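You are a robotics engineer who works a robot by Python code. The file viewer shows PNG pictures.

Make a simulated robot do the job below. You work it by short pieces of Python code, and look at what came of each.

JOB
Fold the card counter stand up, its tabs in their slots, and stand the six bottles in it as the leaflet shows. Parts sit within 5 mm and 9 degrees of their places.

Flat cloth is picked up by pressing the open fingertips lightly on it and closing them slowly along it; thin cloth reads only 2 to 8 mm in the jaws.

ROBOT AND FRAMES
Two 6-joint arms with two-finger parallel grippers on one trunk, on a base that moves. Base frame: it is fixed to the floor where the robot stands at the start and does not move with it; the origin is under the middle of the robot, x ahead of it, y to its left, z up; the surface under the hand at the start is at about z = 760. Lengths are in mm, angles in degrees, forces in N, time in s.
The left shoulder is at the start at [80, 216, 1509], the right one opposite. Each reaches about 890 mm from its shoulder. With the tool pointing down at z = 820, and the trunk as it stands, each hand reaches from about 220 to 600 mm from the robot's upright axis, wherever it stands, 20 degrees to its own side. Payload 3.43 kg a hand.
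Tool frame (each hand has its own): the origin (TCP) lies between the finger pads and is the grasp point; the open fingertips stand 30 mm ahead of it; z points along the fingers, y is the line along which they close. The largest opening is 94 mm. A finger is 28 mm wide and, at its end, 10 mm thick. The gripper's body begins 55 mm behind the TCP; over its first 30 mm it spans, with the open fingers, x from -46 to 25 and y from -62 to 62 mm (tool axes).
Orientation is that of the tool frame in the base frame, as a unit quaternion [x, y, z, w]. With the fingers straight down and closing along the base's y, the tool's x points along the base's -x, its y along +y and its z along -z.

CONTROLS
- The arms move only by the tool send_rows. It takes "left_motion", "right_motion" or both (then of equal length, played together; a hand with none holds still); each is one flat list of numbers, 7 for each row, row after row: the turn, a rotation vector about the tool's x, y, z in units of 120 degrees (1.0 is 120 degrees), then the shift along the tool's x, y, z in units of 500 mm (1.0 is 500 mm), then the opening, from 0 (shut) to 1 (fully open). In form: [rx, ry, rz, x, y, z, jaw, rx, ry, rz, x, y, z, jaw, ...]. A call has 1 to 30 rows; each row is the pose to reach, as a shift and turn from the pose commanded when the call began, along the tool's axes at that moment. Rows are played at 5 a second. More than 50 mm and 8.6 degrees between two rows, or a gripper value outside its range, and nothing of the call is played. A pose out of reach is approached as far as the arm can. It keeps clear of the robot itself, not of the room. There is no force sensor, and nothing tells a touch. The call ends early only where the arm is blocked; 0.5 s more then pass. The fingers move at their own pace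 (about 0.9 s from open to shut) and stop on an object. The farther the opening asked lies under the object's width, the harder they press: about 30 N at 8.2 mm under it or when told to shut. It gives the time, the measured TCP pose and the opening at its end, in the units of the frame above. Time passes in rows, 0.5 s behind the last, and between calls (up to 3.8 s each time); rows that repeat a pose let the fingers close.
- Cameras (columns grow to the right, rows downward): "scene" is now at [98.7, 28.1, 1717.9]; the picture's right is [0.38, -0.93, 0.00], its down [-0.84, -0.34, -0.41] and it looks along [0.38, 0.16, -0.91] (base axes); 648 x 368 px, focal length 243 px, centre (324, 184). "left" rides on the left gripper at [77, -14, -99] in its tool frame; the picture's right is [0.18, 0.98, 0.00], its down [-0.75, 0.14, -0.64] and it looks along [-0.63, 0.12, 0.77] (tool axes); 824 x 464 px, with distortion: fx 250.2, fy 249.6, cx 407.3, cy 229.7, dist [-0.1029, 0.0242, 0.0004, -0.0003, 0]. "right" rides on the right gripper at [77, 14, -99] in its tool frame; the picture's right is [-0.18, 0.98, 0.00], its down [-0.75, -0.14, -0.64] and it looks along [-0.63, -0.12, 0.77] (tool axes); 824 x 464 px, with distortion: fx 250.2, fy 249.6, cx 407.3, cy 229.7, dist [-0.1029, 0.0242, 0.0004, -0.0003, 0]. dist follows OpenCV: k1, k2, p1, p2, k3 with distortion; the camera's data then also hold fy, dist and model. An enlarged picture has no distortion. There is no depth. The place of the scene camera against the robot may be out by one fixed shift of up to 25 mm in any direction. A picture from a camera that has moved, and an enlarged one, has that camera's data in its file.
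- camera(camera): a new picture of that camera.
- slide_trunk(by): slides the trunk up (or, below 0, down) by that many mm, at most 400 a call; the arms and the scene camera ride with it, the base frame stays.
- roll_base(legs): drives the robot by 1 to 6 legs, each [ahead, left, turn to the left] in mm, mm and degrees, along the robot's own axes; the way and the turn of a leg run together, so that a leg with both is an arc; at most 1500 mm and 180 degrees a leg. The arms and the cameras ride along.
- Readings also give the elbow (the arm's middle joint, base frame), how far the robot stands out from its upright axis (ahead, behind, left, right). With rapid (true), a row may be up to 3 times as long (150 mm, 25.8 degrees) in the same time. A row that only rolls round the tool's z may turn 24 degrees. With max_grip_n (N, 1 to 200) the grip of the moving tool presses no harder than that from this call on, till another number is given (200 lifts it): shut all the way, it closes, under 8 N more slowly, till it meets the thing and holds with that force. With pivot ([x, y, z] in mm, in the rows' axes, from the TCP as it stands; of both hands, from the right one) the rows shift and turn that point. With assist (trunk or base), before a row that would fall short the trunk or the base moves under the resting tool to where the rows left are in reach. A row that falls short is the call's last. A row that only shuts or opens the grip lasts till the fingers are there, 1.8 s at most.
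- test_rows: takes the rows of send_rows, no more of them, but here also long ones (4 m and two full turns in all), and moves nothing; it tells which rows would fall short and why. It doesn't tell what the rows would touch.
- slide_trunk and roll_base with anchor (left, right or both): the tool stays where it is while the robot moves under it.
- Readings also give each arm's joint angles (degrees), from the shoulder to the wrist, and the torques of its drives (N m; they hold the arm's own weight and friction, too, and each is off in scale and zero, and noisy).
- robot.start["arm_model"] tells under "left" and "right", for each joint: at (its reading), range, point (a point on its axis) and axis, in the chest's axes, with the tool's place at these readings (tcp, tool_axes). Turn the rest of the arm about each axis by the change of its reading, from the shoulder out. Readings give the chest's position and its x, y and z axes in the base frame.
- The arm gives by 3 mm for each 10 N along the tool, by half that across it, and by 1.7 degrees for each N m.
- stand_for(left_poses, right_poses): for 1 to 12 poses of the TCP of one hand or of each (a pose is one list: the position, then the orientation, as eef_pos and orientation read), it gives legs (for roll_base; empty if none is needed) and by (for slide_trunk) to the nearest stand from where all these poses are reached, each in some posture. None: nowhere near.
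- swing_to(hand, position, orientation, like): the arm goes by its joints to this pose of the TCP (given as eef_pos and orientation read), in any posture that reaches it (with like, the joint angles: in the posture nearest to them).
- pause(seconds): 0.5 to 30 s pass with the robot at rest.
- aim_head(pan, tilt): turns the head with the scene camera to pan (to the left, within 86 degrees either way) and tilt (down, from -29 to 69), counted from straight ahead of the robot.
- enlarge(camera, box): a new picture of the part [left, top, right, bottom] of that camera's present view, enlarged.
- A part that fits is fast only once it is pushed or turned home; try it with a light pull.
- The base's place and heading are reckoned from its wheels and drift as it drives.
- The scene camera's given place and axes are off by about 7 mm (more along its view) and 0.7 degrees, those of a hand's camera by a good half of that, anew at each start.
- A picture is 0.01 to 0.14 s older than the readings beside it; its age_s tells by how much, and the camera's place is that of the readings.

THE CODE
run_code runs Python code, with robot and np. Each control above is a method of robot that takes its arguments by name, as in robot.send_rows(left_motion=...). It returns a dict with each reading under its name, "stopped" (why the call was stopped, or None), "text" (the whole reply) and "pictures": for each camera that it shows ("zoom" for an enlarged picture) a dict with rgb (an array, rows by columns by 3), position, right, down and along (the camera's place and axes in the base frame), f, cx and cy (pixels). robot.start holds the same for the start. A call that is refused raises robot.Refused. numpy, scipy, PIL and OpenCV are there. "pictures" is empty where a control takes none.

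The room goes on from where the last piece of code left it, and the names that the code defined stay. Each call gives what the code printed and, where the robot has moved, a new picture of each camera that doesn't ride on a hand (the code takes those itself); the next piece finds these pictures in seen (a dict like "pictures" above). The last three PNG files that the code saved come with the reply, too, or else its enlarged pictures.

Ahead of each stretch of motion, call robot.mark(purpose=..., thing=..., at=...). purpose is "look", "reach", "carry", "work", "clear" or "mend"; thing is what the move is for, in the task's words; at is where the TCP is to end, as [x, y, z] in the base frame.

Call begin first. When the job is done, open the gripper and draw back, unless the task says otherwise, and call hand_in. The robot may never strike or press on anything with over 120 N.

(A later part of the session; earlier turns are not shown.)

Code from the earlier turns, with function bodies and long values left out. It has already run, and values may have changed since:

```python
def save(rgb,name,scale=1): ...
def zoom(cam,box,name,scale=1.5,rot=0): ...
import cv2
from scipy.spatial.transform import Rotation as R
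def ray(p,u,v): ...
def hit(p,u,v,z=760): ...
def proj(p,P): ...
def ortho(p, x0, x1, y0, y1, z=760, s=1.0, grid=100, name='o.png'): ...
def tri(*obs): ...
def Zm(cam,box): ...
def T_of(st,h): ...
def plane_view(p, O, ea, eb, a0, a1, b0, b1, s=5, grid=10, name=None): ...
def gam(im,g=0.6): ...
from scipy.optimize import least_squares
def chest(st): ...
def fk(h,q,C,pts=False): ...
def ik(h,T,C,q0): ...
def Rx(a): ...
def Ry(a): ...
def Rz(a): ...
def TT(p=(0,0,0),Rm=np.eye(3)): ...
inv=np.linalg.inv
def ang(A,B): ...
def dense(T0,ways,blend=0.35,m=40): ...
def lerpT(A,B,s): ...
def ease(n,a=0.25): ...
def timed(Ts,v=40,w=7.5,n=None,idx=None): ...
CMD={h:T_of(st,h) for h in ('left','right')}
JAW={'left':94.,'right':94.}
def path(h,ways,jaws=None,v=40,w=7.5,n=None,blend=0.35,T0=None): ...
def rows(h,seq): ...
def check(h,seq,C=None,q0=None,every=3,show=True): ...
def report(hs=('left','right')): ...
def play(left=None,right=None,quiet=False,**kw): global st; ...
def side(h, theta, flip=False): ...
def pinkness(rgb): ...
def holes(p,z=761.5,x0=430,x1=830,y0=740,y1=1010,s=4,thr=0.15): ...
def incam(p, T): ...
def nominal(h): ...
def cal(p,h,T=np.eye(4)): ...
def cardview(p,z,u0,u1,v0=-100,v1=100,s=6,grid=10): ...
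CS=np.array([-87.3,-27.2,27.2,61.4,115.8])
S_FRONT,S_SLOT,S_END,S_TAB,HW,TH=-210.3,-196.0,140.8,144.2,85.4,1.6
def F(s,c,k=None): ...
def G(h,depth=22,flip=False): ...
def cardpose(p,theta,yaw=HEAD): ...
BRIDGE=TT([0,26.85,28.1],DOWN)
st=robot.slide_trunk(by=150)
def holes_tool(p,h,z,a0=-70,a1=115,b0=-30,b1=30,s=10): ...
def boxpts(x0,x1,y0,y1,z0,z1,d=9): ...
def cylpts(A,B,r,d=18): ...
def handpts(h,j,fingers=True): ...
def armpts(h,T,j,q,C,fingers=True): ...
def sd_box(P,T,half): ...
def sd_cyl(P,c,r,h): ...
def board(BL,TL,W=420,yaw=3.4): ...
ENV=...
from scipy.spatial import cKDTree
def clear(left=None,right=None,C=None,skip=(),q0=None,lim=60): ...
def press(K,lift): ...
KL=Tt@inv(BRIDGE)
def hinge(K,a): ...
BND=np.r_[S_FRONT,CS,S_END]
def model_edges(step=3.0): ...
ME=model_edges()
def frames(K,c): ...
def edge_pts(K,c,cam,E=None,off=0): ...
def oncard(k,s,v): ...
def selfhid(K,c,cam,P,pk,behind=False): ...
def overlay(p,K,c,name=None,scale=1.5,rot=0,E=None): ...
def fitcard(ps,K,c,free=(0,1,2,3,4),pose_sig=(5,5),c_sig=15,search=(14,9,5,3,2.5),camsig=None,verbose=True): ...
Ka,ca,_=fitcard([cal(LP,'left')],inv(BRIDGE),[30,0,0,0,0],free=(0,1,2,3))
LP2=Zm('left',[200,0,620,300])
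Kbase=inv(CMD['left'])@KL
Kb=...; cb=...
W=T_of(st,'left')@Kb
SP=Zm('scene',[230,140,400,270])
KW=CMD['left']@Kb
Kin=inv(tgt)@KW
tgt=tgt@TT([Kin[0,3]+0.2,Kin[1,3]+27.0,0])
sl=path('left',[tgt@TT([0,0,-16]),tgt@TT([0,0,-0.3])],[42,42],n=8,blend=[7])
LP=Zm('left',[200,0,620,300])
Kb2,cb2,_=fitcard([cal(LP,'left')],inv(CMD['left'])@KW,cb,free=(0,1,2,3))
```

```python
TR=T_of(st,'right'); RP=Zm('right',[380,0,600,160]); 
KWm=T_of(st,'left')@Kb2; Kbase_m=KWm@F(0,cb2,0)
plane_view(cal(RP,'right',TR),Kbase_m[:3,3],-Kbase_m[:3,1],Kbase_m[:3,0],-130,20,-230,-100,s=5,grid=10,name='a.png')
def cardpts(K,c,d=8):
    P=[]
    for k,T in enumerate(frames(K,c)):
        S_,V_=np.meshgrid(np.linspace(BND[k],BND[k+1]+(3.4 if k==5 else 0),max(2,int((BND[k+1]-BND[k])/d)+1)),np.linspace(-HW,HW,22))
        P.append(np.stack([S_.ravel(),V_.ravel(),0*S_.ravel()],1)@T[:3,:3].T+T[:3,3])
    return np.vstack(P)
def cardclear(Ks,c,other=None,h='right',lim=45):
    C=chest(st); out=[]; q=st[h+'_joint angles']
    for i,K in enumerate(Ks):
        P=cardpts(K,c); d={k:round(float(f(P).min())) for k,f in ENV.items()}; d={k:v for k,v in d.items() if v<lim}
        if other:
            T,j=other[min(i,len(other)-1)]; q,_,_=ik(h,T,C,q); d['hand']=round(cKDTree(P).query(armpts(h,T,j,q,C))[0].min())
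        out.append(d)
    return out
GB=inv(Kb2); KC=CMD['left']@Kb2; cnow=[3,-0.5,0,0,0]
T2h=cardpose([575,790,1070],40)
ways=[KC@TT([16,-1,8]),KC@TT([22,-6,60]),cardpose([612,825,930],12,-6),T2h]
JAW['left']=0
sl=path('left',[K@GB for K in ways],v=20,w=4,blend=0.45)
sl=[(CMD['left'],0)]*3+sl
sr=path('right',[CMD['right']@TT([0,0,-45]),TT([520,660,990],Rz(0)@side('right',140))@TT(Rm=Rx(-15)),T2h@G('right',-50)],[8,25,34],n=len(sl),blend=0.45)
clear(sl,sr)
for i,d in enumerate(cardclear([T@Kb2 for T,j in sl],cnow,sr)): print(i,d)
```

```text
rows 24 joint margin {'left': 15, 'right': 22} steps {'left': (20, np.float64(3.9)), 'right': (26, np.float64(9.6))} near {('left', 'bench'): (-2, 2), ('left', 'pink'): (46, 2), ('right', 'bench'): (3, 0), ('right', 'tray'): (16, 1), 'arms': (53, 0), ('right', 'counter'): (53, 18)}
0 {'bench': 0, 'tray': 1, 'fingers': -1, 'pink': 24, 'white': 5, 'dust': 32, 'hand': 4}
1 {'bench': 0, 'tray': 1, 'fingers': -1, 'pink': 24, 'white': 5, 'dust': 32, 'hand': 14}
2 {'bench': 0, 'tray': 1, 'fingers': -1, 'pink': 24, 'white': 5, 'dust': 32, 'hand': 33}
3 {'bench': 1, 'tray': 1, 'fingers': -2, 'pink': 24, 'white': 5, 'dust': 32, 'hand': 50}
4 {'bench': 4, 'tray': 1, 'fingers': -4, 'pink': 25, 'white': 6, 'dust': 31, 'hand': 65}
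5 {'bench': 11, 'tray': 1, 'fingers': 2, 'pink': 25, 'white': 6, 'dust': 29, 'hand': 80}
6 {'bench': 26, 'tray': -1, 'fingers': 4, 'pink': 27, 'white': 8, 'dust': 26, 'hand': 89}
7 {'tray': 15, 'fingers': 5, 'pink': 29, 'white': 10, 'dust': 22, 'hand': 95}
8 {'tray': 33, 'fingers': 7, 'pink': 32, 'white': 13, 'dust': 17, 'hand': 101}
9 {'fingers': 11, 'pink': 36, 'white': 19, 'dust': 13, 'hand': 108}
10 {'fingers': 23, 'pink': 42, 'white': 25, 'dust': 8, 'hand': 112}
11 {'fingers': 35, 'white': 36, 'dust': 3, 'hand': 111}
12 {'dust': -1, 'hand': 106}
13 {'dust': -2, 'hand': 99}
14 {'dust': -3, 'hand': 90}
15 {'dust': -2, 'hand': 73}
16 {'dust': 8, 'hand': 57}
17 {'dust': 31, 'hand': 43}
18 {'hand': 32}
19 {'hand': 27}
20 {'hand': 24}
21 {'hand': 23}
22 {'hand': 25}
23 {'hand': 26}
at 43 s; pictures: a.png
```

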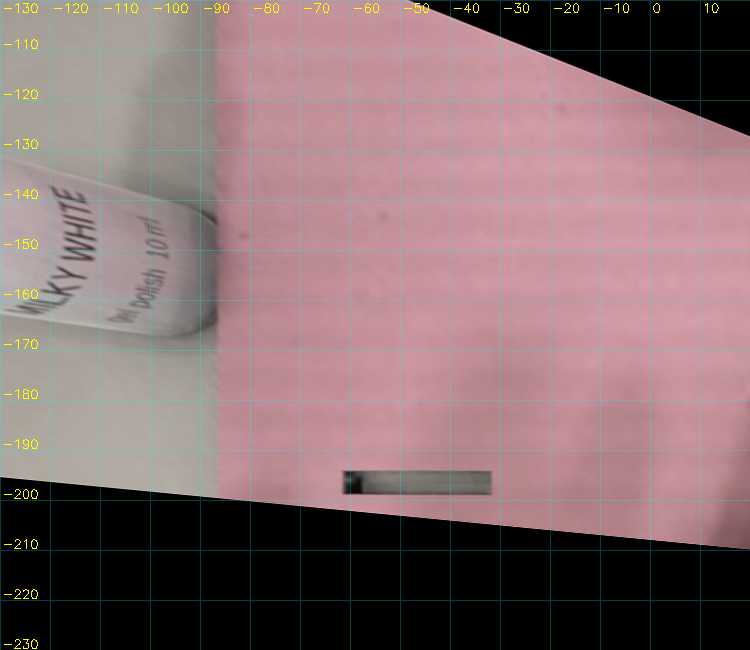

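```python
LQ=Zm('left',[180,170,330,260]); save(np.rot90(LQ['rgb'],2),'a.png',1.2)
Wp=KC@TT([-153,0,0]); Wp[:3,:3]=Rz(np.degrees(np.arctan2(KC[1,0],KC[0,0])))
def slid(d,yaw,up=0): return TT([0,0,up])@Wp@TT(Rm=Rz(yaw))@TT([d,0,0])@inv(Wp)@KC
T2h=cardpose([575,850,1075],40,2)
ways=[slid(25,1.5,1.2),slid(63,7,1.5),slid(64,8,70),cardpose([630,868,950],10,0),T2h]
s1=path('left',[K@GB for K in ways[:2]],n=8)
s2=path('left',[K@GB for K in ways[2:]],v=22,w=4,blend=0.45,T0=s1[-1][0])
sl=[(CMD['left'],0)]*3+s1+s2
sr=path('right',[CMD['right']@TT([0,0,-50]),TT([500,690,990],Rz(0)@side('right',140))@TT(Rm=Rx(-15)),T2h@G('right',-50)],[8,25,34],n=len(sl),blend=0.45)
clear(sl,sr)
for i,d in enumerate(cardclear([T@Kb2 for T,j in sl],cnow,sr)): print(i,d)
```

```text
rows 32 joint margin {'left': -100, 'right': 26} steps {'left': (21, np.float64(3.8)), 'right': (19, np.float64(7.2))} near {('left', 'bench'): (-2, 2), ('left', 'pink'): (46, 2), ('right', 'bench'): (1, 0), ('right', 'tray'): (16, 0), 'arms': (52, 0)}
0 {'bench': 0, 'tray': 1, 'fingers': -1, 'pink': 24, 'white': 5, 'dust': 32, 'hand': 4}
1 {'bench': 0, 'tray': 1, 'fingers': -1, 'pink': 24, 'white': 5, 'dust': 32, 'hand': 8}
2 {'bench': 0, 'tray': 1, 'fingers': -1, 'pink': 24, 'white': 5, 'dust': 32, 'hand': 18}
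3 {'bench': 0, 'tray': 1, 'fingers': -1, 'pink': 24, 'white': 5, 'dust': 33, 'hand': 33}
4 {'bench': 0, 'tray': 2, 'fingers': 0, 'pink': 23, 'white': 5, 'dust': 35, 'hand': 49}
5 {'bench': 1, 'tray': 2, 'fingers': 10, 'pink': 22, 'white': 5, 'dust': 37, 'hand': 61}
6 {'bench': 1, 'wall': 36, 'tray': 1, 'fingers': 21, 'pink': 20, 'white': 4, 'dust': 41, 'hand': 75}
7 {'bench': 1, 'wall': 27, 'tray': 2, 'fingers': 32, 'pink': 17, 'white': 4, 'hand': 90}
8 {'bench': 1, 'wall': 18, 'tray': 1, 'fingers': 43, 'pink': 15, 'white': 4, 'hand': 106}
9 {'bench': 1, 'wall': 11, 'tray': 9, 'pink': 13, 'white': 4, 'hand': 123}
10 {'bench': 1, 'wall': 8, 'tray': 13, 'pink': 12, 'white': 4, 'hand': 139}
11 {'bench': 5, 'wall': 8, 'tray': 13, 'pink': 12, 'white': 4, 'hand': 153}
12 {'bench': 11, 'wall': 8, 'tray': 13, 'pink': 12, 'white': 4, 'hand': 165}
13 {'bench': 22, 'wall': 8, 'tray': 14, 'pink': 12, 'white': 4, 'hand': 171}
14 {'bench': 38, 'wall': 8, 'tray': 17, 'pink': 11, 'white': 4, 'hand': 170}
15 {'wall': 9, 'tray': 32, 'pink': 11, 'white': 4, 'hand': 164}
16 {'wall': 11, 'pink': 12, 'white': 6, 'hand': 156}
17 {'wall': 16, 'pink': 16, 'white': 10, 'hand': 147}
18 {'wall': 22, 'pink': 30, 'white': 24, 'hand': 139}
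19 {'wall': 27, 'white': 40, 'hand': 129}
20 {'wall': 34, 'hand': 118}
21 {'wall': 41, 'hand': 101}
22 {'dust': 43, 'hand': 85}
23 {'dust': 41, 'hand': 69}
24 {'dust': 41, 'hand': 55}
25 {'hand': 42}
26 {'hand': 31}
27 {'hand': 26}
28 {'hand': 23}
29 {'hand': 23}
30 {'hand': 25}
31 {'hand': 26}
at 43 s; pictures: a.png
```

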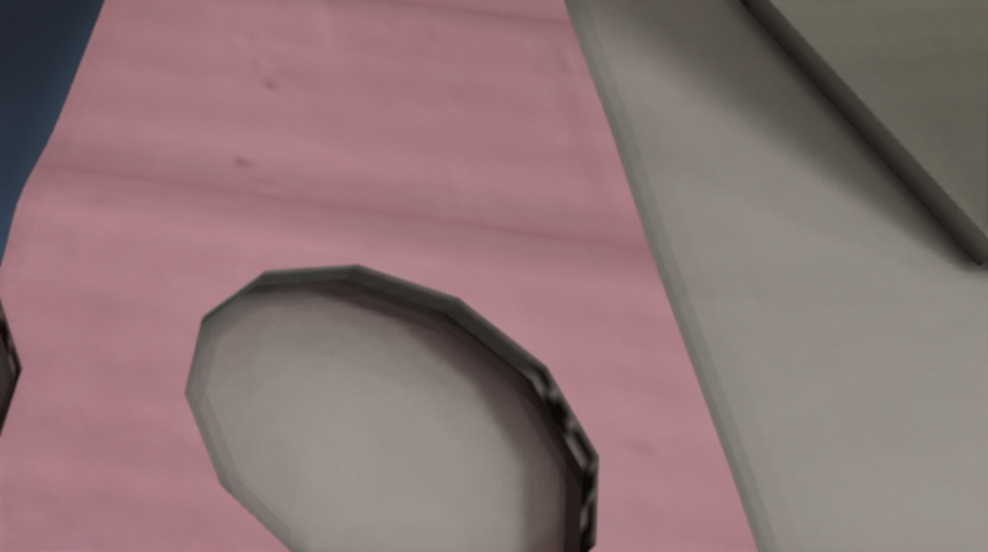

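```python
def slid(d,yaw,tilt=0,up=0): return TT([0,0,up])@Wp@TT(Rm=Rz(yaw))@TT([d-57.3,0,-3.5])@TT(Rm=Ry(-tilt))@TT([57.3,0,3.5])@inv(Wp)@KC
ds=64*ease(9)
s1=[(slid(d,7*(d/64)**1.5,9.5*(d/64)**1.35,1.3*min(1,d/10))@GB,0) for d in ds]
ways=[slid(65,8,11,70),cardpose([622,868,960],18,0),T2h]
s2=path('left',[K@GB for K in ways],v=22,w=4,blend=0.45,T0=s1[-1][0])
sl=[(CMD['left'],0)]*3+s1+s2
sr=path('right',[CMD['right']@TT([0,0,-50]),TT([500,690,990],Rz(0)@side('right',140))@TT(Rm=Rx(-15)),T2h@G('right',-50)],[8,25,34],n=len(sl),blend=0.45)
clear(sl,sr); check('left',sl[:16],every=2)
for i,d in enumerate(cardclear([T@Kb2 for T,j in sl],cnow,sr)): print(i,d)
print(robot.test_rows(left_motion=rows('left',sl[:30]),right_motion=rows('right',sr[:30]))['text'])
```

```text
rows 30 joint margin {'left': 16, 'right': 26} steps {'left': (21, np.float64(3.6)), 'right': (21, np.float64(7.7))} near {('left', 'bench'): (-2, 2), ('left', 'pink'): (46, 2), ('right', 'bench'): (1, 0), ('right', 'tray'): (16, 0), 'arms': (52, 0)}
left 0 tcp [594. 881. 788.] q [ -3.  34.  40.   0. -74. -12.] err 0.0 mar 38 elb [ 300.  878. 1117.] wr [594. 881. 993.]
left 2 tcp [594. 881. 788.] q [ -3.  34.  40.   0. -74. -12.] err 0.0 mar 38 elb [ 300.  878. 1117.] wr [594. 881. 993.]
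left 4 tcp [603. 880. 792.] q [ -3.  35.  38.   0. -73. -11.] err 0.0 mar 36 elb [ 307.  878. 1123.] wr [601. 880. 997.]
left 6 tcp [619. 882. 800.] q [ -3.  37.  37.   1. -71. -10.] err 0.0 mar 35 elb [ 314.  879. 1130.] wr [ 609.  884. 1005.]
left 8 tcp [635. 887. 811.] q [ -2.  37.  38.   1. -69.  -9.] err 0.0 mar 36 elb [ 316.  882. 1131.] wr [ 614.  890. 1015.]
left 10 tcp [647. 894. 822.] q [ -1.  37.  41.   1. -69.  -7.] err 0.0 mar 39 elb [ 313.  885. 1129.] wr [ 615.  897. 1024.]
left 12 tcp [649. 896. 827.] q [ -1.  36.  43.   1. -69.  -7.] err 0.0 mar 41 elb [ 311.  886. 1127.] wr [ 615.  898. 1029.]
left 14 tcp [649. 897. 847.] q [ -1.  34.  50.   1. -74.  -7.] err 0.0 mar 41 elb [ 302.  886. 1119.] wr [ 613.  899. 1049.]
left 15 tcp [649. 898. 865.] q [ -1.  33.  55.   1. -78.  -6.] err 0.0 mar 37 elb [ 296.  886. 1114.] wr [ 612.  900. 1067.]
0 {'bench': 0, 'tray': 1, 'fingers': -1, 'pink': 24, 'white': 5, 'dust': 32, 'hand': 4}
1 {'bench': 0, 'tray': 1, 'fingers': -1, 'pink': 24, 'white': 5, 'dust': 32, 'hand': 9}
2 {'bench': 0, 'tray': 1, 'fingers': -1, 'pink': 24, 'white': 5, 'dust': 32, 'hand': 20}
3 {'bench': 0, 'tray': 1, 'fingers': -1, 'pink': 24, 'white': 5, 'dust': 32, 'hand': 37}
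4 {'bench': 2, 'tray': 1, 'fingers': -2, 'pink': 24, 'white': 5, 'dust': 33, 'hand': 51}
5 {'bench': 2, 'tray': 1, 'fingers': 6, 'pink': 23, 'white': 5, 'dust': 35, 'hand': 63}
6 {'bench': 2, 'wall': 42, 'tray': 2, 'fingers': 16, 'pink': 21, 'white': 5, 'dust': 38, 'hand': 77}
7 {'bench': 2, 'wall': 35, 'tray': 1, 'fingers': 25, 'pink': 19, 'white': 5, 'dust': 41, 'hand': 92}
8 {'bench': 2, 'wall': 27, 'tray': 1, 'fingers': 35, 'pink': 17, 'white': 5, 'dust': 44, 'hand': 108}
9 {'bench': 2, 'wall': 21, 'tray': 2, 'pink': 15, 'white': 4, 'hand': 125}
10 {'bench': 2, 'wall': 16, 'tray': 10, 'pink': 13, 'white': 4, 'hand': 142}
11 {'bench': 2, 'wall': 14, 'tray': 13, 'pink': 12, 'white': 4, 'hand': 160}
12 {'bench': 5, 'wall': 14, 'tray': 13, 'pink': 12, 'white': 4, 'hand': 173}
13 {'bench': 12, 'wall': 15, 'tray': 13, 'pink': 12, 'white': 4, 'hand': 182}
14 {'bench': 24, 'wall': 15, 'tray': 13, 'pink': 12, 'white': 4, 'hand': 182}
15 {'bench': 41, 'wall': 15, 'tray': 18, 'pink': 11, 'white': 4, 'hand': 177}
16 {'wall': 17, 'tray': 33, 'pink': 12, 'white': 5, 'hand': 168}
17 {'wall': 22, 'pink': 16, 'white': 6, 'hand': 157}
18 {'wall': 28, 'pink': 32, 'white': 13, 'hand': 143}
19 {'wall': 37, 'white': 29, 'hand': 125}
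20 {'hand': 107}
21 {'dust': 44, 'hand': 90}
22 {'dust': 42, 'hand': 73}
23 {'hand': 57}
24 {'hand': 41}
25 {'hand': 29}
26 {'hand': 24}
27 {'hand': 23}
28 {'hand': 25}
29 {'hand': 26}
every row is in reach
at 43 s; pictures: scene
```

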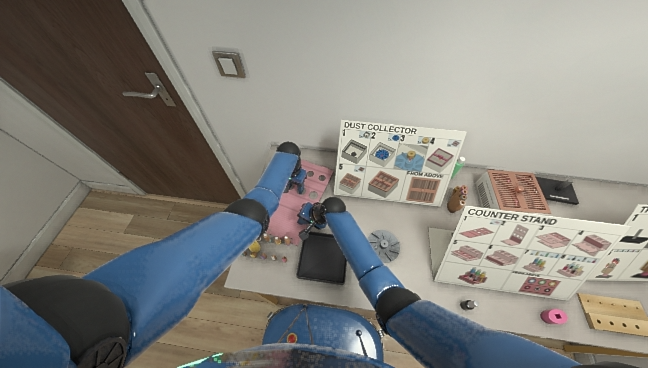

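```python
robot.mark(purpose='mend',thing='card counter stand: slide it clear of the bottle and the tray',at=s1[-1][0][:3,3].tolist())
play([(CMD['left'],0)],max_grip_n=12)
def slid(d,yaw,tilt=0,up=0,dv=0): return TT([0,0,up])@Wp@TT(Rm=Rz(yaw))@TT([d-57.3,dv,-3.5])@TT(Rm=Ry(-tilt))@TT([57.3,0,3.5])@inv(Wp)@KC
ds=66*ease(9)
s1=[(slid(d,6*(d/66)**1.5,9.5*(d/66)**1.35,1.3*min(1,d/10),-7*np.clip((d-52)/14,0,1))@GB,0) for d in ds]
ways=[slid(66,7,11,70,-12),cardpose([622,866,960],18,0),T2h]
s2=path('left',[K@GB for K in ways],v=22,w=4,blend=0.45,T0=s1[-1][0])
sl=[(CMD['left'],0)]*2+s1+s2
sr=path('right',[CMD['right']@TT([0,0,-50]),TT([500,690,990],Rz(0)@side('right',140))@TT(Rm=Rx(-15)),T2h@G('right',-50)],[8,25,34],n=len(sl),blend=0.45)
print([d for d in cardclear([T@Kb2 for T,j in sl],cnow,sr)][9:24])
if 26<st['left_gripper_width']<31:
    play(sl[:11],sr[:11])
LP=Zm('left',[200,0,620,300]); Kc,cc,_=fitcard([cal(LP,'left')],Kb2,cb2,free=(0,1,2,3)); print(Kc)
overlay(cal(LP,'left'),Kc,cc,'a.png',rot=2)
SP=Zm('scene',[210,140,400,290]); save(SP['rgb'],'c.png',2)
R5=robot.camera(camera='right')['pictures']['right']; save(np.rot90(R5['rgb'],2),'b.png',1.5)
```

```text
clock 44.8 rows 1
left at [598.5 879.2 790.4] off [ 4.1  -1.38  2.4 ] rot off [ 0.    0.   -0.06] jaw 28.6 q [-3.2, 34.1, 0.0, 39.7, 0.0, -73.8, -11.9]
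[{'bench': 2, 'wall': 14, 'tray': 10, 'pink': 21, 'white': 10, 'dust': 43, 'hand': 128}, {'bench': 2, 'wall': 13, 'tray': 12, 'pink': 21, 'white': 11, 'dust': 43, 'hand': 146}, {'bench': 5, 'wall': 13, 'tray': 12, 'pink': 22, 'white': 12, 'dust': 43, 'hand': 161}, {'bench': 12, 'wall': 13, 'tray': 12, 'pink': 22, 'white': 12, 'dust': 42, 'hand': 171}, {'bench': 24, 'wall': 14, 'tray': 12, 'pink': 22, 'white': 13, 'dust': 40, 'hand': 173}, {'bench': 41, 'wall': 15, 'tray': 17, 'pink': 23, 'white': 14, 'dust': 39, 'hand': 168}, {'wall': 17, 'tray': 32, 'pink': 24, 'white': 15, 'dust': 37, 'hand': 159}, {'wall': 21, 'pink': 26, 'white': 17, 'dust': 37, 'hand': 150}, {'wall': 28, 'pink': 37, 'white': 20, 'dust': 37, 'hand': 139}, {'wall': 36, 'white': 32, 'dust': 39, 'hand': 122}, {'dust': 40, 'hand': 105}, {'dust': 41, 'hand': 89}, {'dust': 40, 'hand': 72}, {'dust': 44, 'hand': 56}, {'hand': 41}]
clock 48.1 rows 11
left at [654.  886.6 824. ] off [3.33 1.94 0.5 ] rot off [ 0.17 -0.27  0.02] jaw 28.5 q [-2.4, 36.7, 0.0, 41.2, 1.0, -68.2, -6.8]
right at [487.4 718.9 940.1] off [ 0.78  0.56 -1.15] rot off [ 0.08 -0.12  0.11] jaw 19.4 q [-7.1, 5.1, 0.0, 79.6, 81.7, -74.1, 27.1]
fit: pose shift [-0.15 -0.39 -0.04 -0.04  0.15 -0.2 ] sd [0.11 0.11 0.1  0.13 0.27 0.07]
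  creases [ 3.87 -0.74 -0.65  0.99 -0.85] sd [1.34 0.46 0.76 1.33] rms 0.25 pts/panel [[7, 35, 88, 11, 21, 0]]
[[ -1.    -0.     0.03  -0.15]
 [ -0.     1.    -0.   -27.11]
 [ -0.03  -0.    -1.    24.5 ]
 [  0.     0.     0.     1.  ]]
at 48 s; pictures: scene, a.png, c.png, b.png
```

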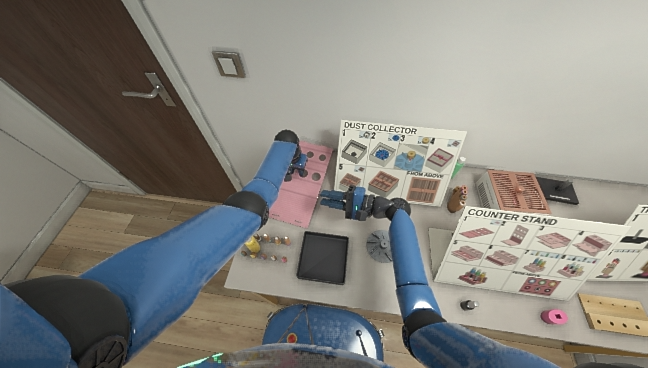

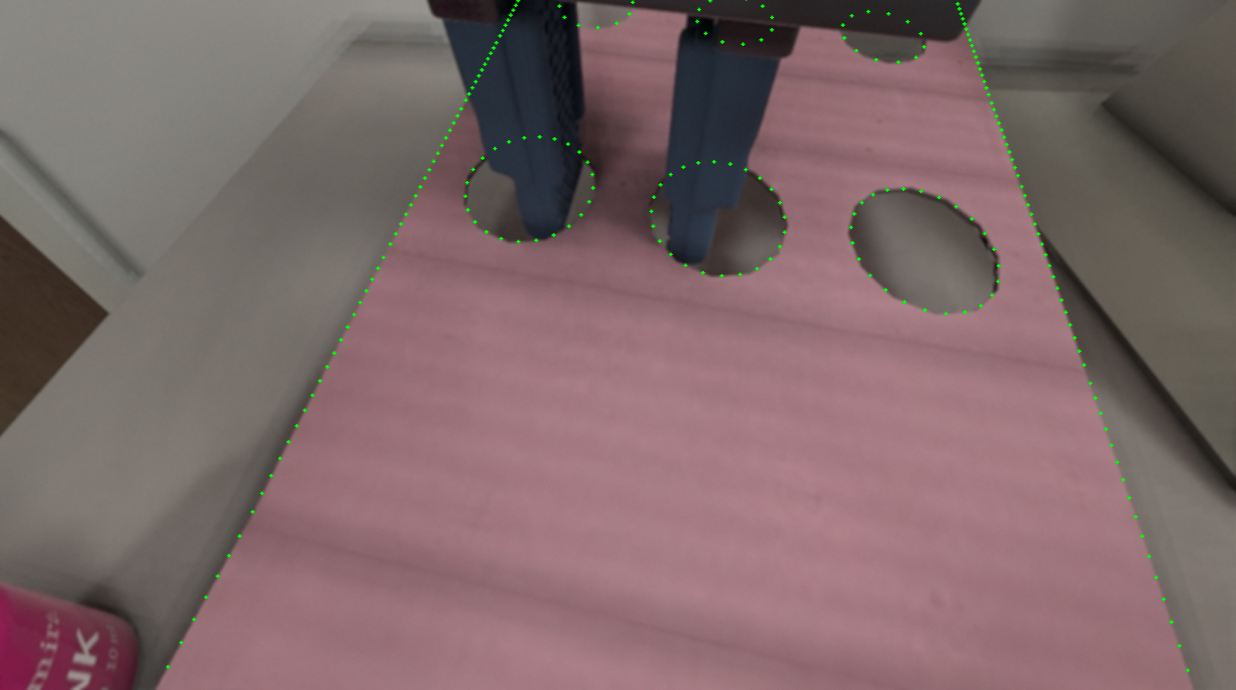

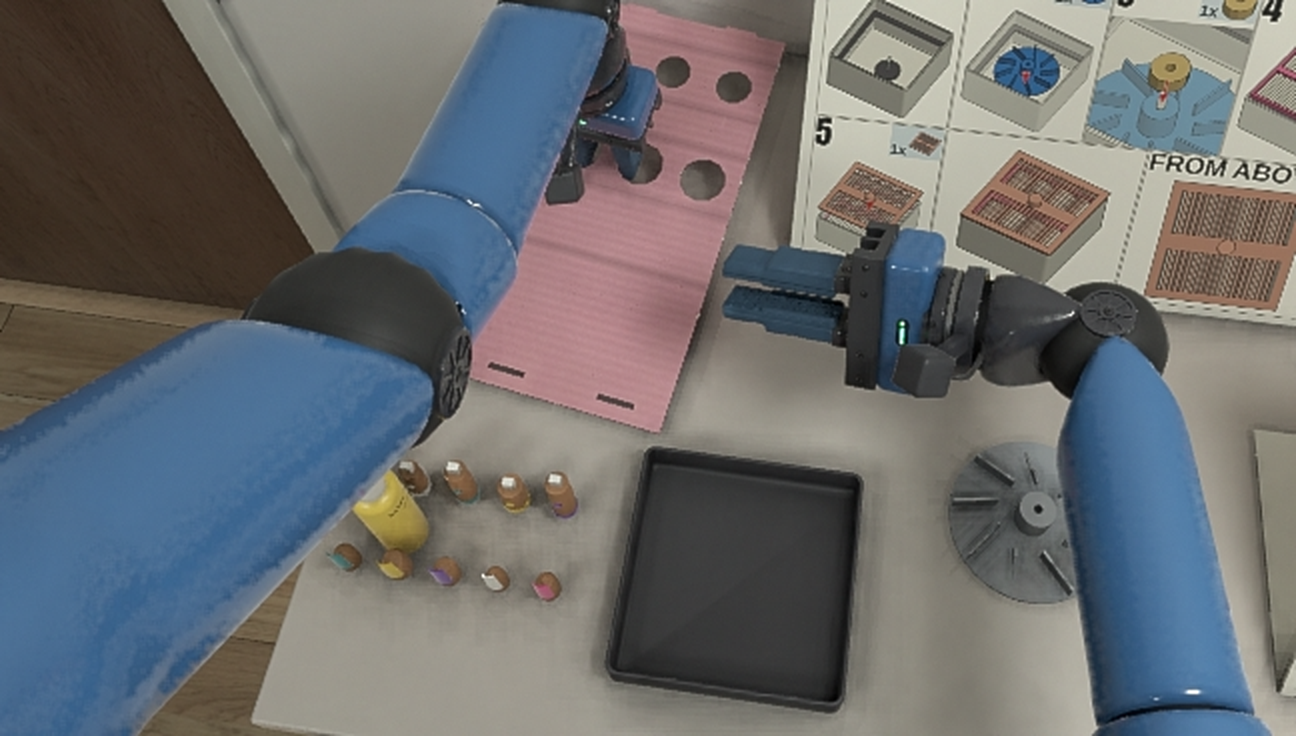

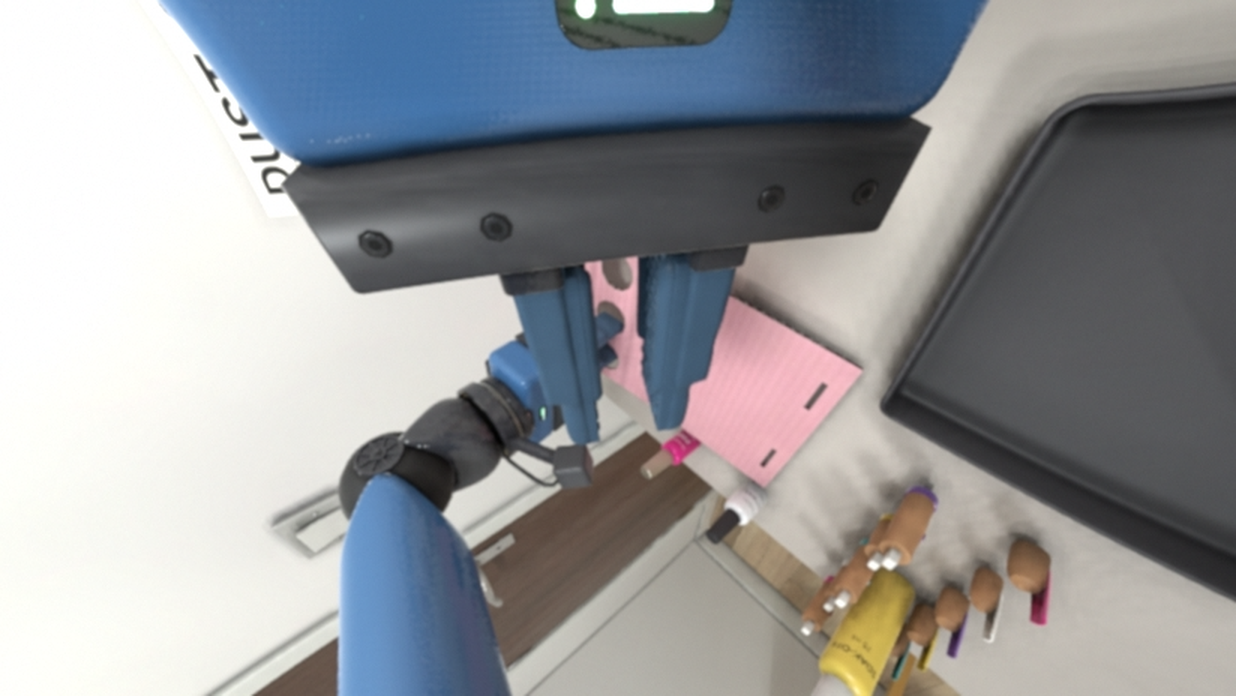

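```python
clear(sl[11:],sr[11:])
robot.mark(purpose='carry',thing='card counter stand',at=sl[-1][0][:3,3].tolist())
play(sl[11:],sr[11:])
TL,TR=T_of(st,'left'),T_of(st,'right')
LP=Zm('left',[200,0,620,300]); RP=Zm('right',[200,0,620,300])
if st['left_gripper_width']>26:
    Kc,cc,_=fitcard([cal(LP,'left')],Kb2,cb2,free=(0,1,2,3)); print(Kc)
    Kr=inv(TR)@TL@Kc; print(Kr)
    overlay(cal(RP,'right'),Kr,cc,'b.png')
```

```text
rows 18 joint margin {'left': 16, 'right': 26} steps {'left': (21, np.float64(3.7)), 'right': (19, np.float64(7.9))} near {('left', 'bench'): (35, 0)}
clock 52.1 rows 18
left at [ 560.1  876.6 1096.1] off [1.24 0.39 2.01] rot off [ 0.1  -0.16  0.29] jaw 28.6 q [-4.5, 13.2, 0.0, 123.1, -1.9, -98.1, 1.9]
right at [ 579.8  715.3 1074.6] off [ 0.07  0.62 -0.4 ] rot off [-0.09 -0.23  0.38] jaw 34.0 q [-3.8, 23.1, 0.0, 72.9, 89.5, -85.0, 145.9]
fit: pose shift [-0.04 -0.41 -0.42 -0.06  0.2  -0.18] sd [0.11 0.12 0.1  0.14 0.27 0.07]
  creases [ 4.26 -0.69 -0.86  1.79 -0.85] sd [1.35 0.46 0.75 1.3 ] rms 0.30 pts/panel [[7, 35, 87, 12, 22, 0]]
[[ -1.    -0.     0.03  -0.28]
 [ -0.     1.    -0.   -27.14]
 [ -0.03  -0.    -1.    24.87]
 [  0.     0.     0.     1.  ]]
[[  1.     0.01   0.     3.38]
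 [  0.    -0.    -1.    -0.14]
 [ -0.01   1.    -0.   134.81]
 [  0.     0.     0.     1.  ]]
at 52 s; pictures: scene, b.png
```

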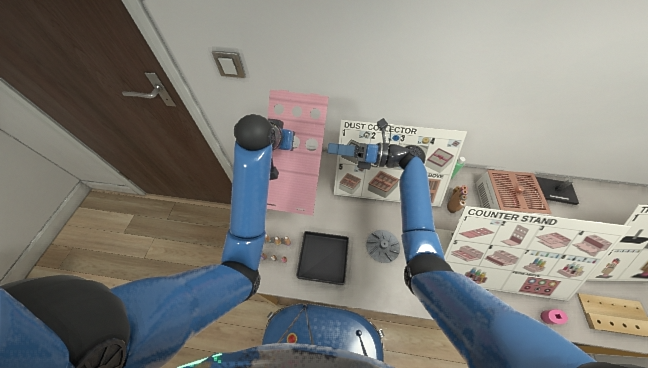

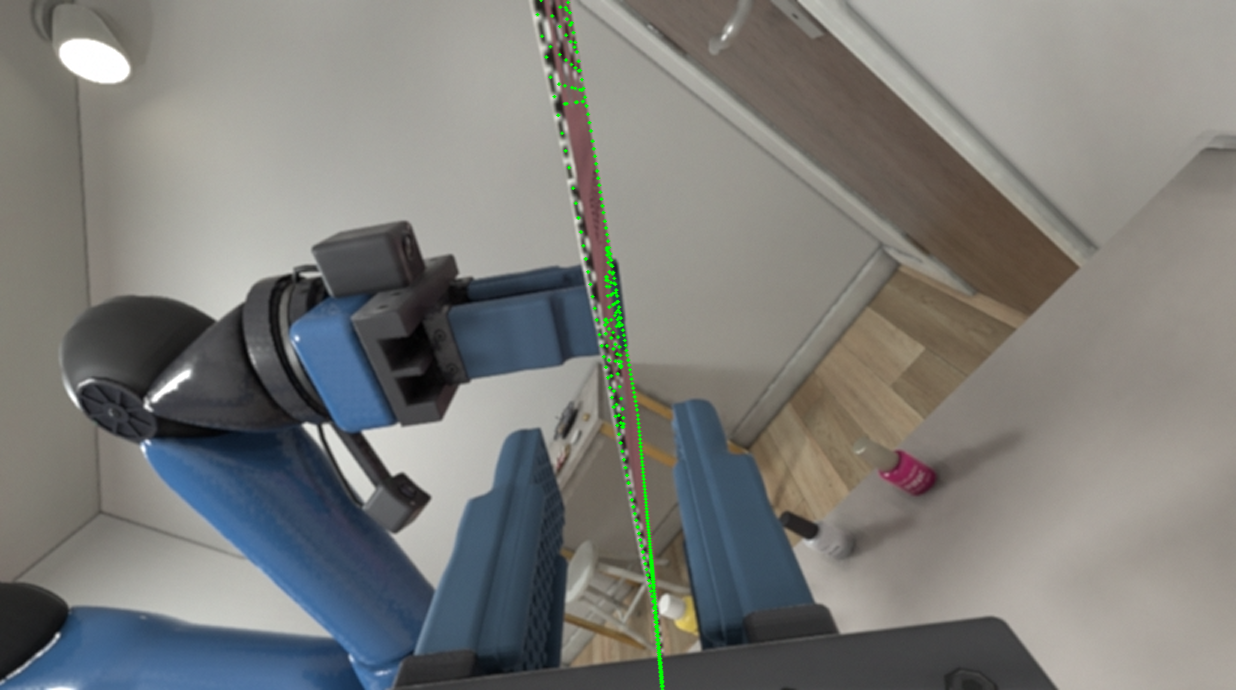

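```python
tgt=CMD['right']@Kr@G('right')
robot.mark(purpose='reach',thing='card counter stand: upper shelf panel',at=tgt[:3,3].tolist())
sr=path('right',[tgt],[12],n=6)
play(None,sr+[(tgt,0)]*2,max_grip_n=200)
TL,TR=T_of(st,'left'),T_of(st,'right')
LP=Zm('left',[130,0,600,300]); RP=Zm('right',[200,0,620,300])
Kc,cc,_=fitcard([cal(LP,'left')],Kb2,cb2,free=(0,1,2,3))
Kr=inv(TR)@TL@Kc; print(Kr)
a=plane_view(cal(LP,'left'),Kc@np.r_[0,0,0.8,1][:4][:3].tolist().__add__([1]) if False else (Kc@np.r_[0,0,0.8,1])[:3],-Kc[:3,1],Kc[:3,0],-20,130,-45,45,s=7,grid=10,name='a.png')
overlay(cal(RP,'right'),Kr,cc,'b.png')
SP=Zm('scene',[240,80,420,220]); save(SP['rgb'],'c.png',2)
```

```text
clock 54.4 rows 8
right at [ 579.   787.2 1078. ] off [-0.42  1.08  1.  ] rot off [0.03 0.22 0.1 ] jaw 6.6 q [-11.9, 25.3, 0.0, 69.9, 88.9, -76.3, 145.6]
fit: pose shift [-0.18 -0.5   0.18 -0.68  0.18 -0.17] sd [0.14 0.13 0.13 0.16 0.36 0.07]
  creases [ 4.23 -0.75 -1.21  2.04 -0.85] sd [1.31 0.54 1.04 1.45] rms 0.29 pts/panel [[7, 35, 56, 11, 22, 0]]
[[ 1.   -0.   -0.01 -1.65]
 [-0.01  0.01 -1.    0.33]
 [ 0.    1.    0.01 62.77]
 [ 0.    0.    0.    1.  ]]
at 54 s; pictures: scene, a.png, b.png, c.png
```

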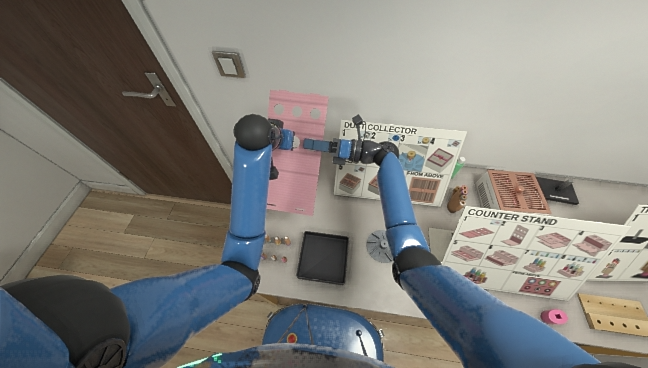

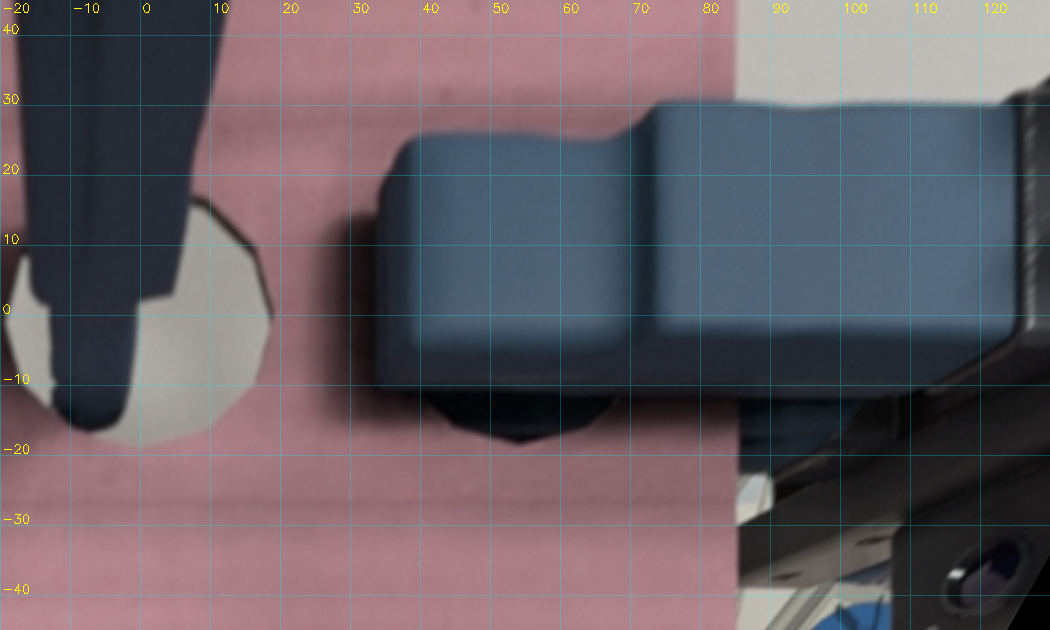

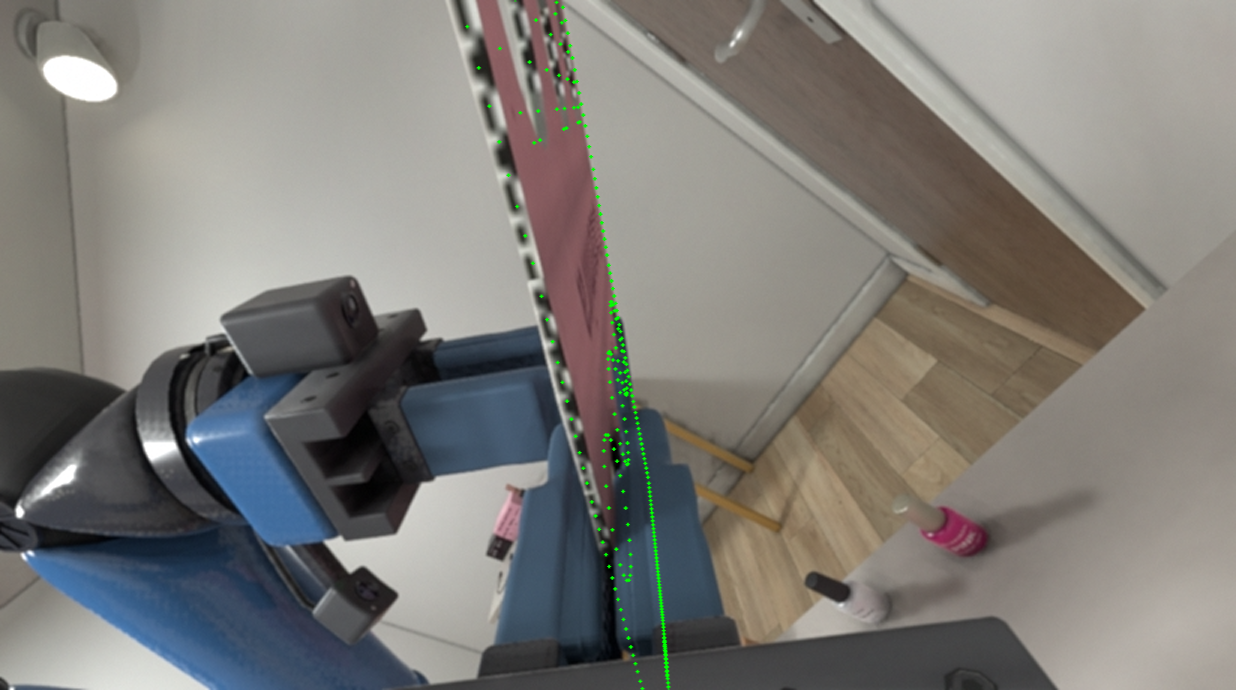

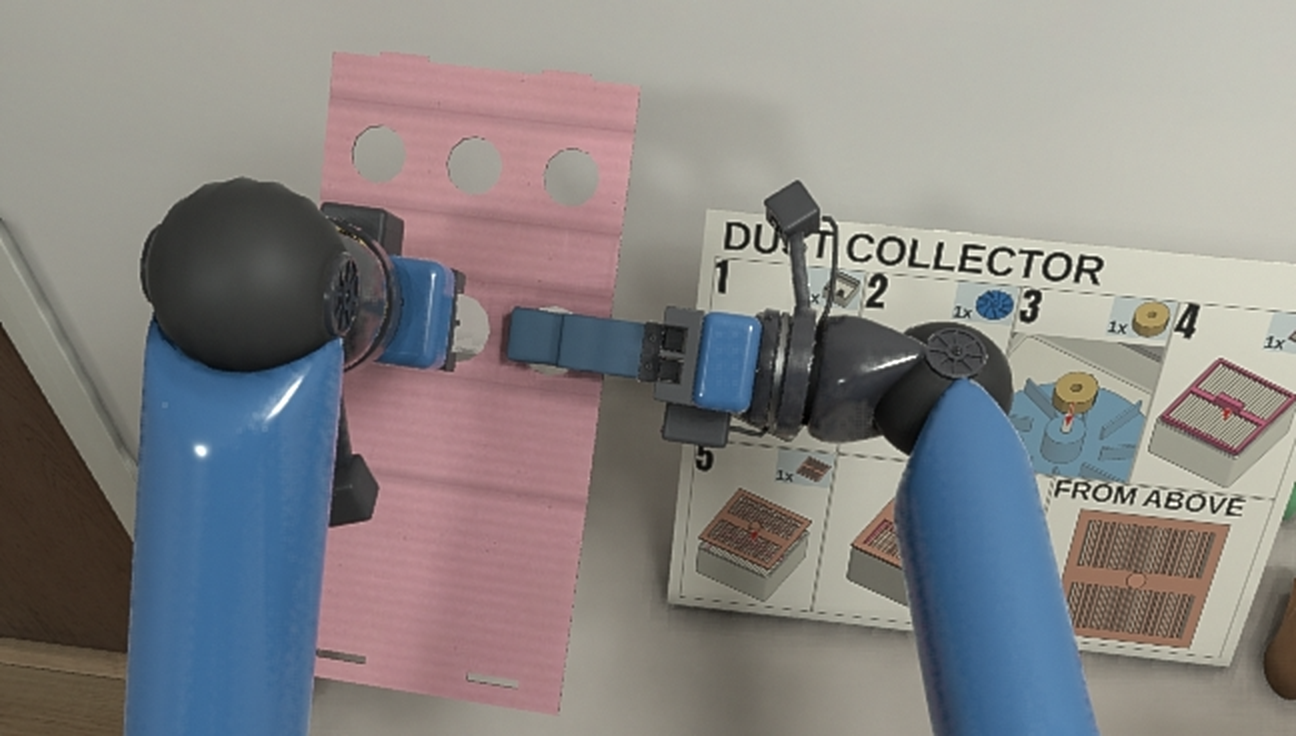

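```python
st=robot.pause(seconds=0.5); report()
RP=Zm('right',[330,130,480,300]); save(gam(RP['rgb']),'b.png',1.5)
```

```text
left at [ 560.   876.7 1096.1] off [1.14 0.49 2.01] rot off [ 0.02 -0.05  0.14] jaw 28.6 q [-4.4, 13.2, 0.0, 123.1, -1.7, -98.2, 1.9]
right at [ 579.   787.2 1077.9] off [-0.42  1.08  0.9 ] rot off [-0.05  0.19  0.07] jaw 6.6 q [-11.9, 25.2, 0.0, 69.9, 88.9, -76.3, 145.7]
at 55 s; pictures: scene, b.png
```

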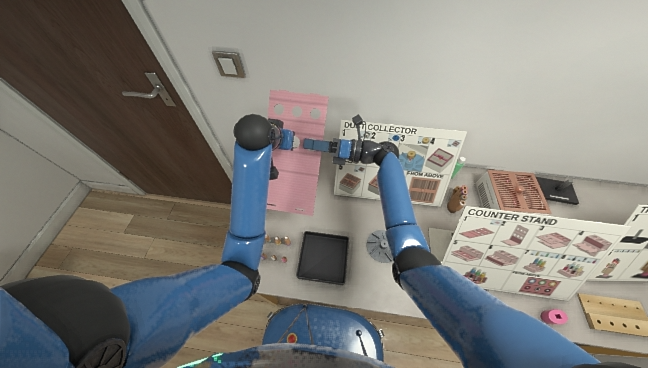

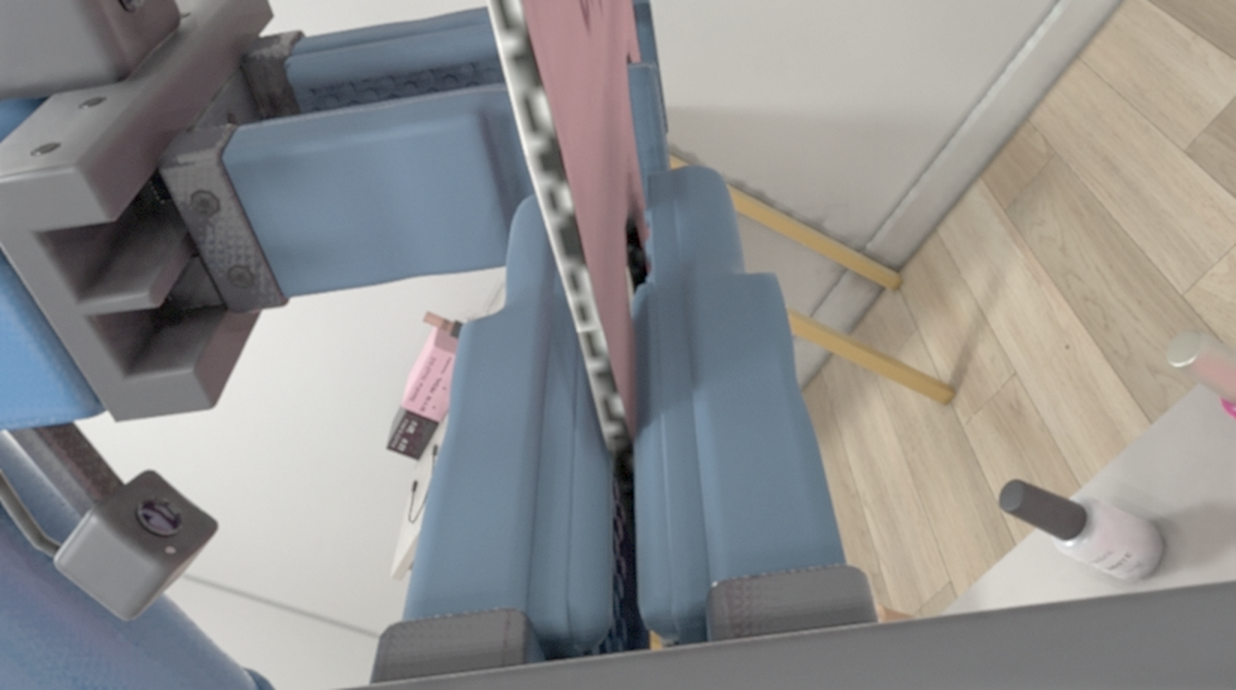

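```python
KR=TT([-1.9,0,62.9],inv(G('right'))[:3,:3])   # card frame in the right tool frame
cnow=[3,0,0,0,0]
T2f=cardpose([530,715,1260],90)
GBASE=lambda d: F(-118,[0]*5,0)@G('left',d,True)
def on(K,c,s,k,d,flip=False,h='left'): return K@F(s,c,k)@G(h,d,flip)
L1=CMD['left']@TT([0,0,-40])
pre=on(T2f,cnow,-118,0,-55,True)
s0=[(CMD['left'],40)]
mid=lerpT(L1,pre,0.55); mid[:3,3]+=np.array([-25,35,0])
sl=s0+[(T,j) for T,j in path('left',[L1,mid,pre],[40,38,34],n=22,blend=0.5)]
sl=[(T,40 if i<8 else j) for i,(T,j) in enumerate(sl)]
sr=[(CMD['right'],0)]*6+path('right',[T2f@inv(KR)],n=len(sl)-6)
q=clear(sl,sr); print(q)
print([d for d in cardclear([T@KR for T,j in sr],cnow,sl,'left')])
```

```text
rows 23 joint margin {'left': 7, 'right': 22} steps {'left': (15, np.float64(6.0)), 'right': (18, np.float64(3.8))} near {'arms': (25, 0)}
{'left': array([  19.05,   20.6 ,    0.  ,   88.79,   96.53, -107.92,  -66.59]), 'right': array([  3.48,  24.68,   0.  , 105.77,  92.27, -92.66, 130.5 ])}
[{'hand': 2}, {'hand': 1}, {'hand': 8}, {'hand': 22}, {'hand': 29}, {'hand': 33}, {'hand': 33}, {'hand': 30}, {'hand': 23}, {'hand': 15}, {'hand': 7}, {'hand': 1}, {'hand': 2}, {'hand': 6}, {'hand': 12}, {'hand': 17}, {'hand': 15}, {'hand': 15}, {'hand': 18}, {'hand': 22}, {'hand': 27}, {'hand': 29}, {'hand': 30}]
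at 55 s; pictures: none, as the robot has not moved
```

```python
L1=CMD['left']@TT([0,0,-55])
mid=lerpT(L1,pre,0.45); mid[:3,3]=[500,925,1150]
sl=s0+path('left',[L1,mid,pre],[40,38,34],n=23,blend=0.5)
sl=[(T,40 if i<8 else j) for i,(T,j) in enumerate(sl)]
Km=cardpose([570,760,1130],52,3)
sr=[(CMD['right'],0)]*5+path('right',[Km@inv(KR),T2f@inv(KR)],n=len(sl)-5,blend=0.5)
q=clear(sl,sr)
cc_=cardclear([T@KR for T,j in sr],cnow,sl,'left'); print(cc_)
```

```text
rows 24 joint margin {'left': 7, 'right': 22} steps {'left': (19, np.float64(5.8)), 'right': (20, np.float64(3.7))} near {'arms': (25, 0)}
[{'hand': 2}, {'hand': 2}, {'hand': 7}, {'hand': 22}, {'hand': 39}, {'hand': 45}, {'hand': 46}, {'hand': 43}, {'hand': 42}, {'hand': 45}, {'hand': 49}, {'hand': 50}, {'hand': 50}, {'hand': 49}, {'hand': 46}, {'hand': 42}, {'hand': 37}, {'hand': 34}, {'hand': 31}, {'hand': 30}, {'hand': 30}, {'hand': 30}, {'hand': 30}, {'hand': 30}]
at 55 s; pictures: none, as the robot has not moved
```

```python
t=robot.test_rows(left_motion=rows('left',sl),right_motion=rows('right',sr))['text']; print(t)
if 'fall short' not in t:
    robot.mark(purpose='reach',thing='card counter stand: base panel',at=on(T2f,cnow,-118,0,22,True)[:3,3].tolist())
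    play(sl,sr,max_grip_n=200)
TL,TR=T_of(st,'left'),T_of(st,'right')
LP=Zm('left',[200,0,620,300]); RP=Zm('right',[200,0,620,300]); S5=robot.camera(camera='scene')['pictures']['scene']
def boxfor(p,P,pad=8,minw=108):
    uv=proj(p,P); uv=uv[uv[:,0]>-5000]; H_,W_=p['rgb'].shape[:2]; a=uv.min(0)-pad; b=uv.max(0)+pad
    a=np.maximum(a,0); b=np.minimum(b,[W_,H_]); return [a[0],a[1],b[0],b[1]]
KW=TR@KR
SP=Zm('scene',boxfor(S5,cardpts(KW,cnow),12))
overlay(SP,KW,cnow,'c.png',2); overlay(cal(LP,'left',TL),KW,cnow,'a.png'); overlay(cal(RP,'right',TR),KW,cnow,'b.png');
```

```text
every row is in reach
clock 60.6 rows 24
left at [ 522.4  855.1 1143.9] off [2.82 0.08 1.86] rot off [ 0.02  0.04 -0.45] jaw 34.0 q [19.0, 21.2, 0.0, 88.2, 96.6, -108.2, -66.6]
right at [ 535.   652.4 1263. ] off [1.05 0.18 1.1 ] rot off [ 0.   -0.    0.29] jaw 6.6 q [3.4, 24.9, 0.0, 105.7, 92.3, -92.8, 130.6]
at 61 s; pictures: scene, c.png, a.png, b.png
```

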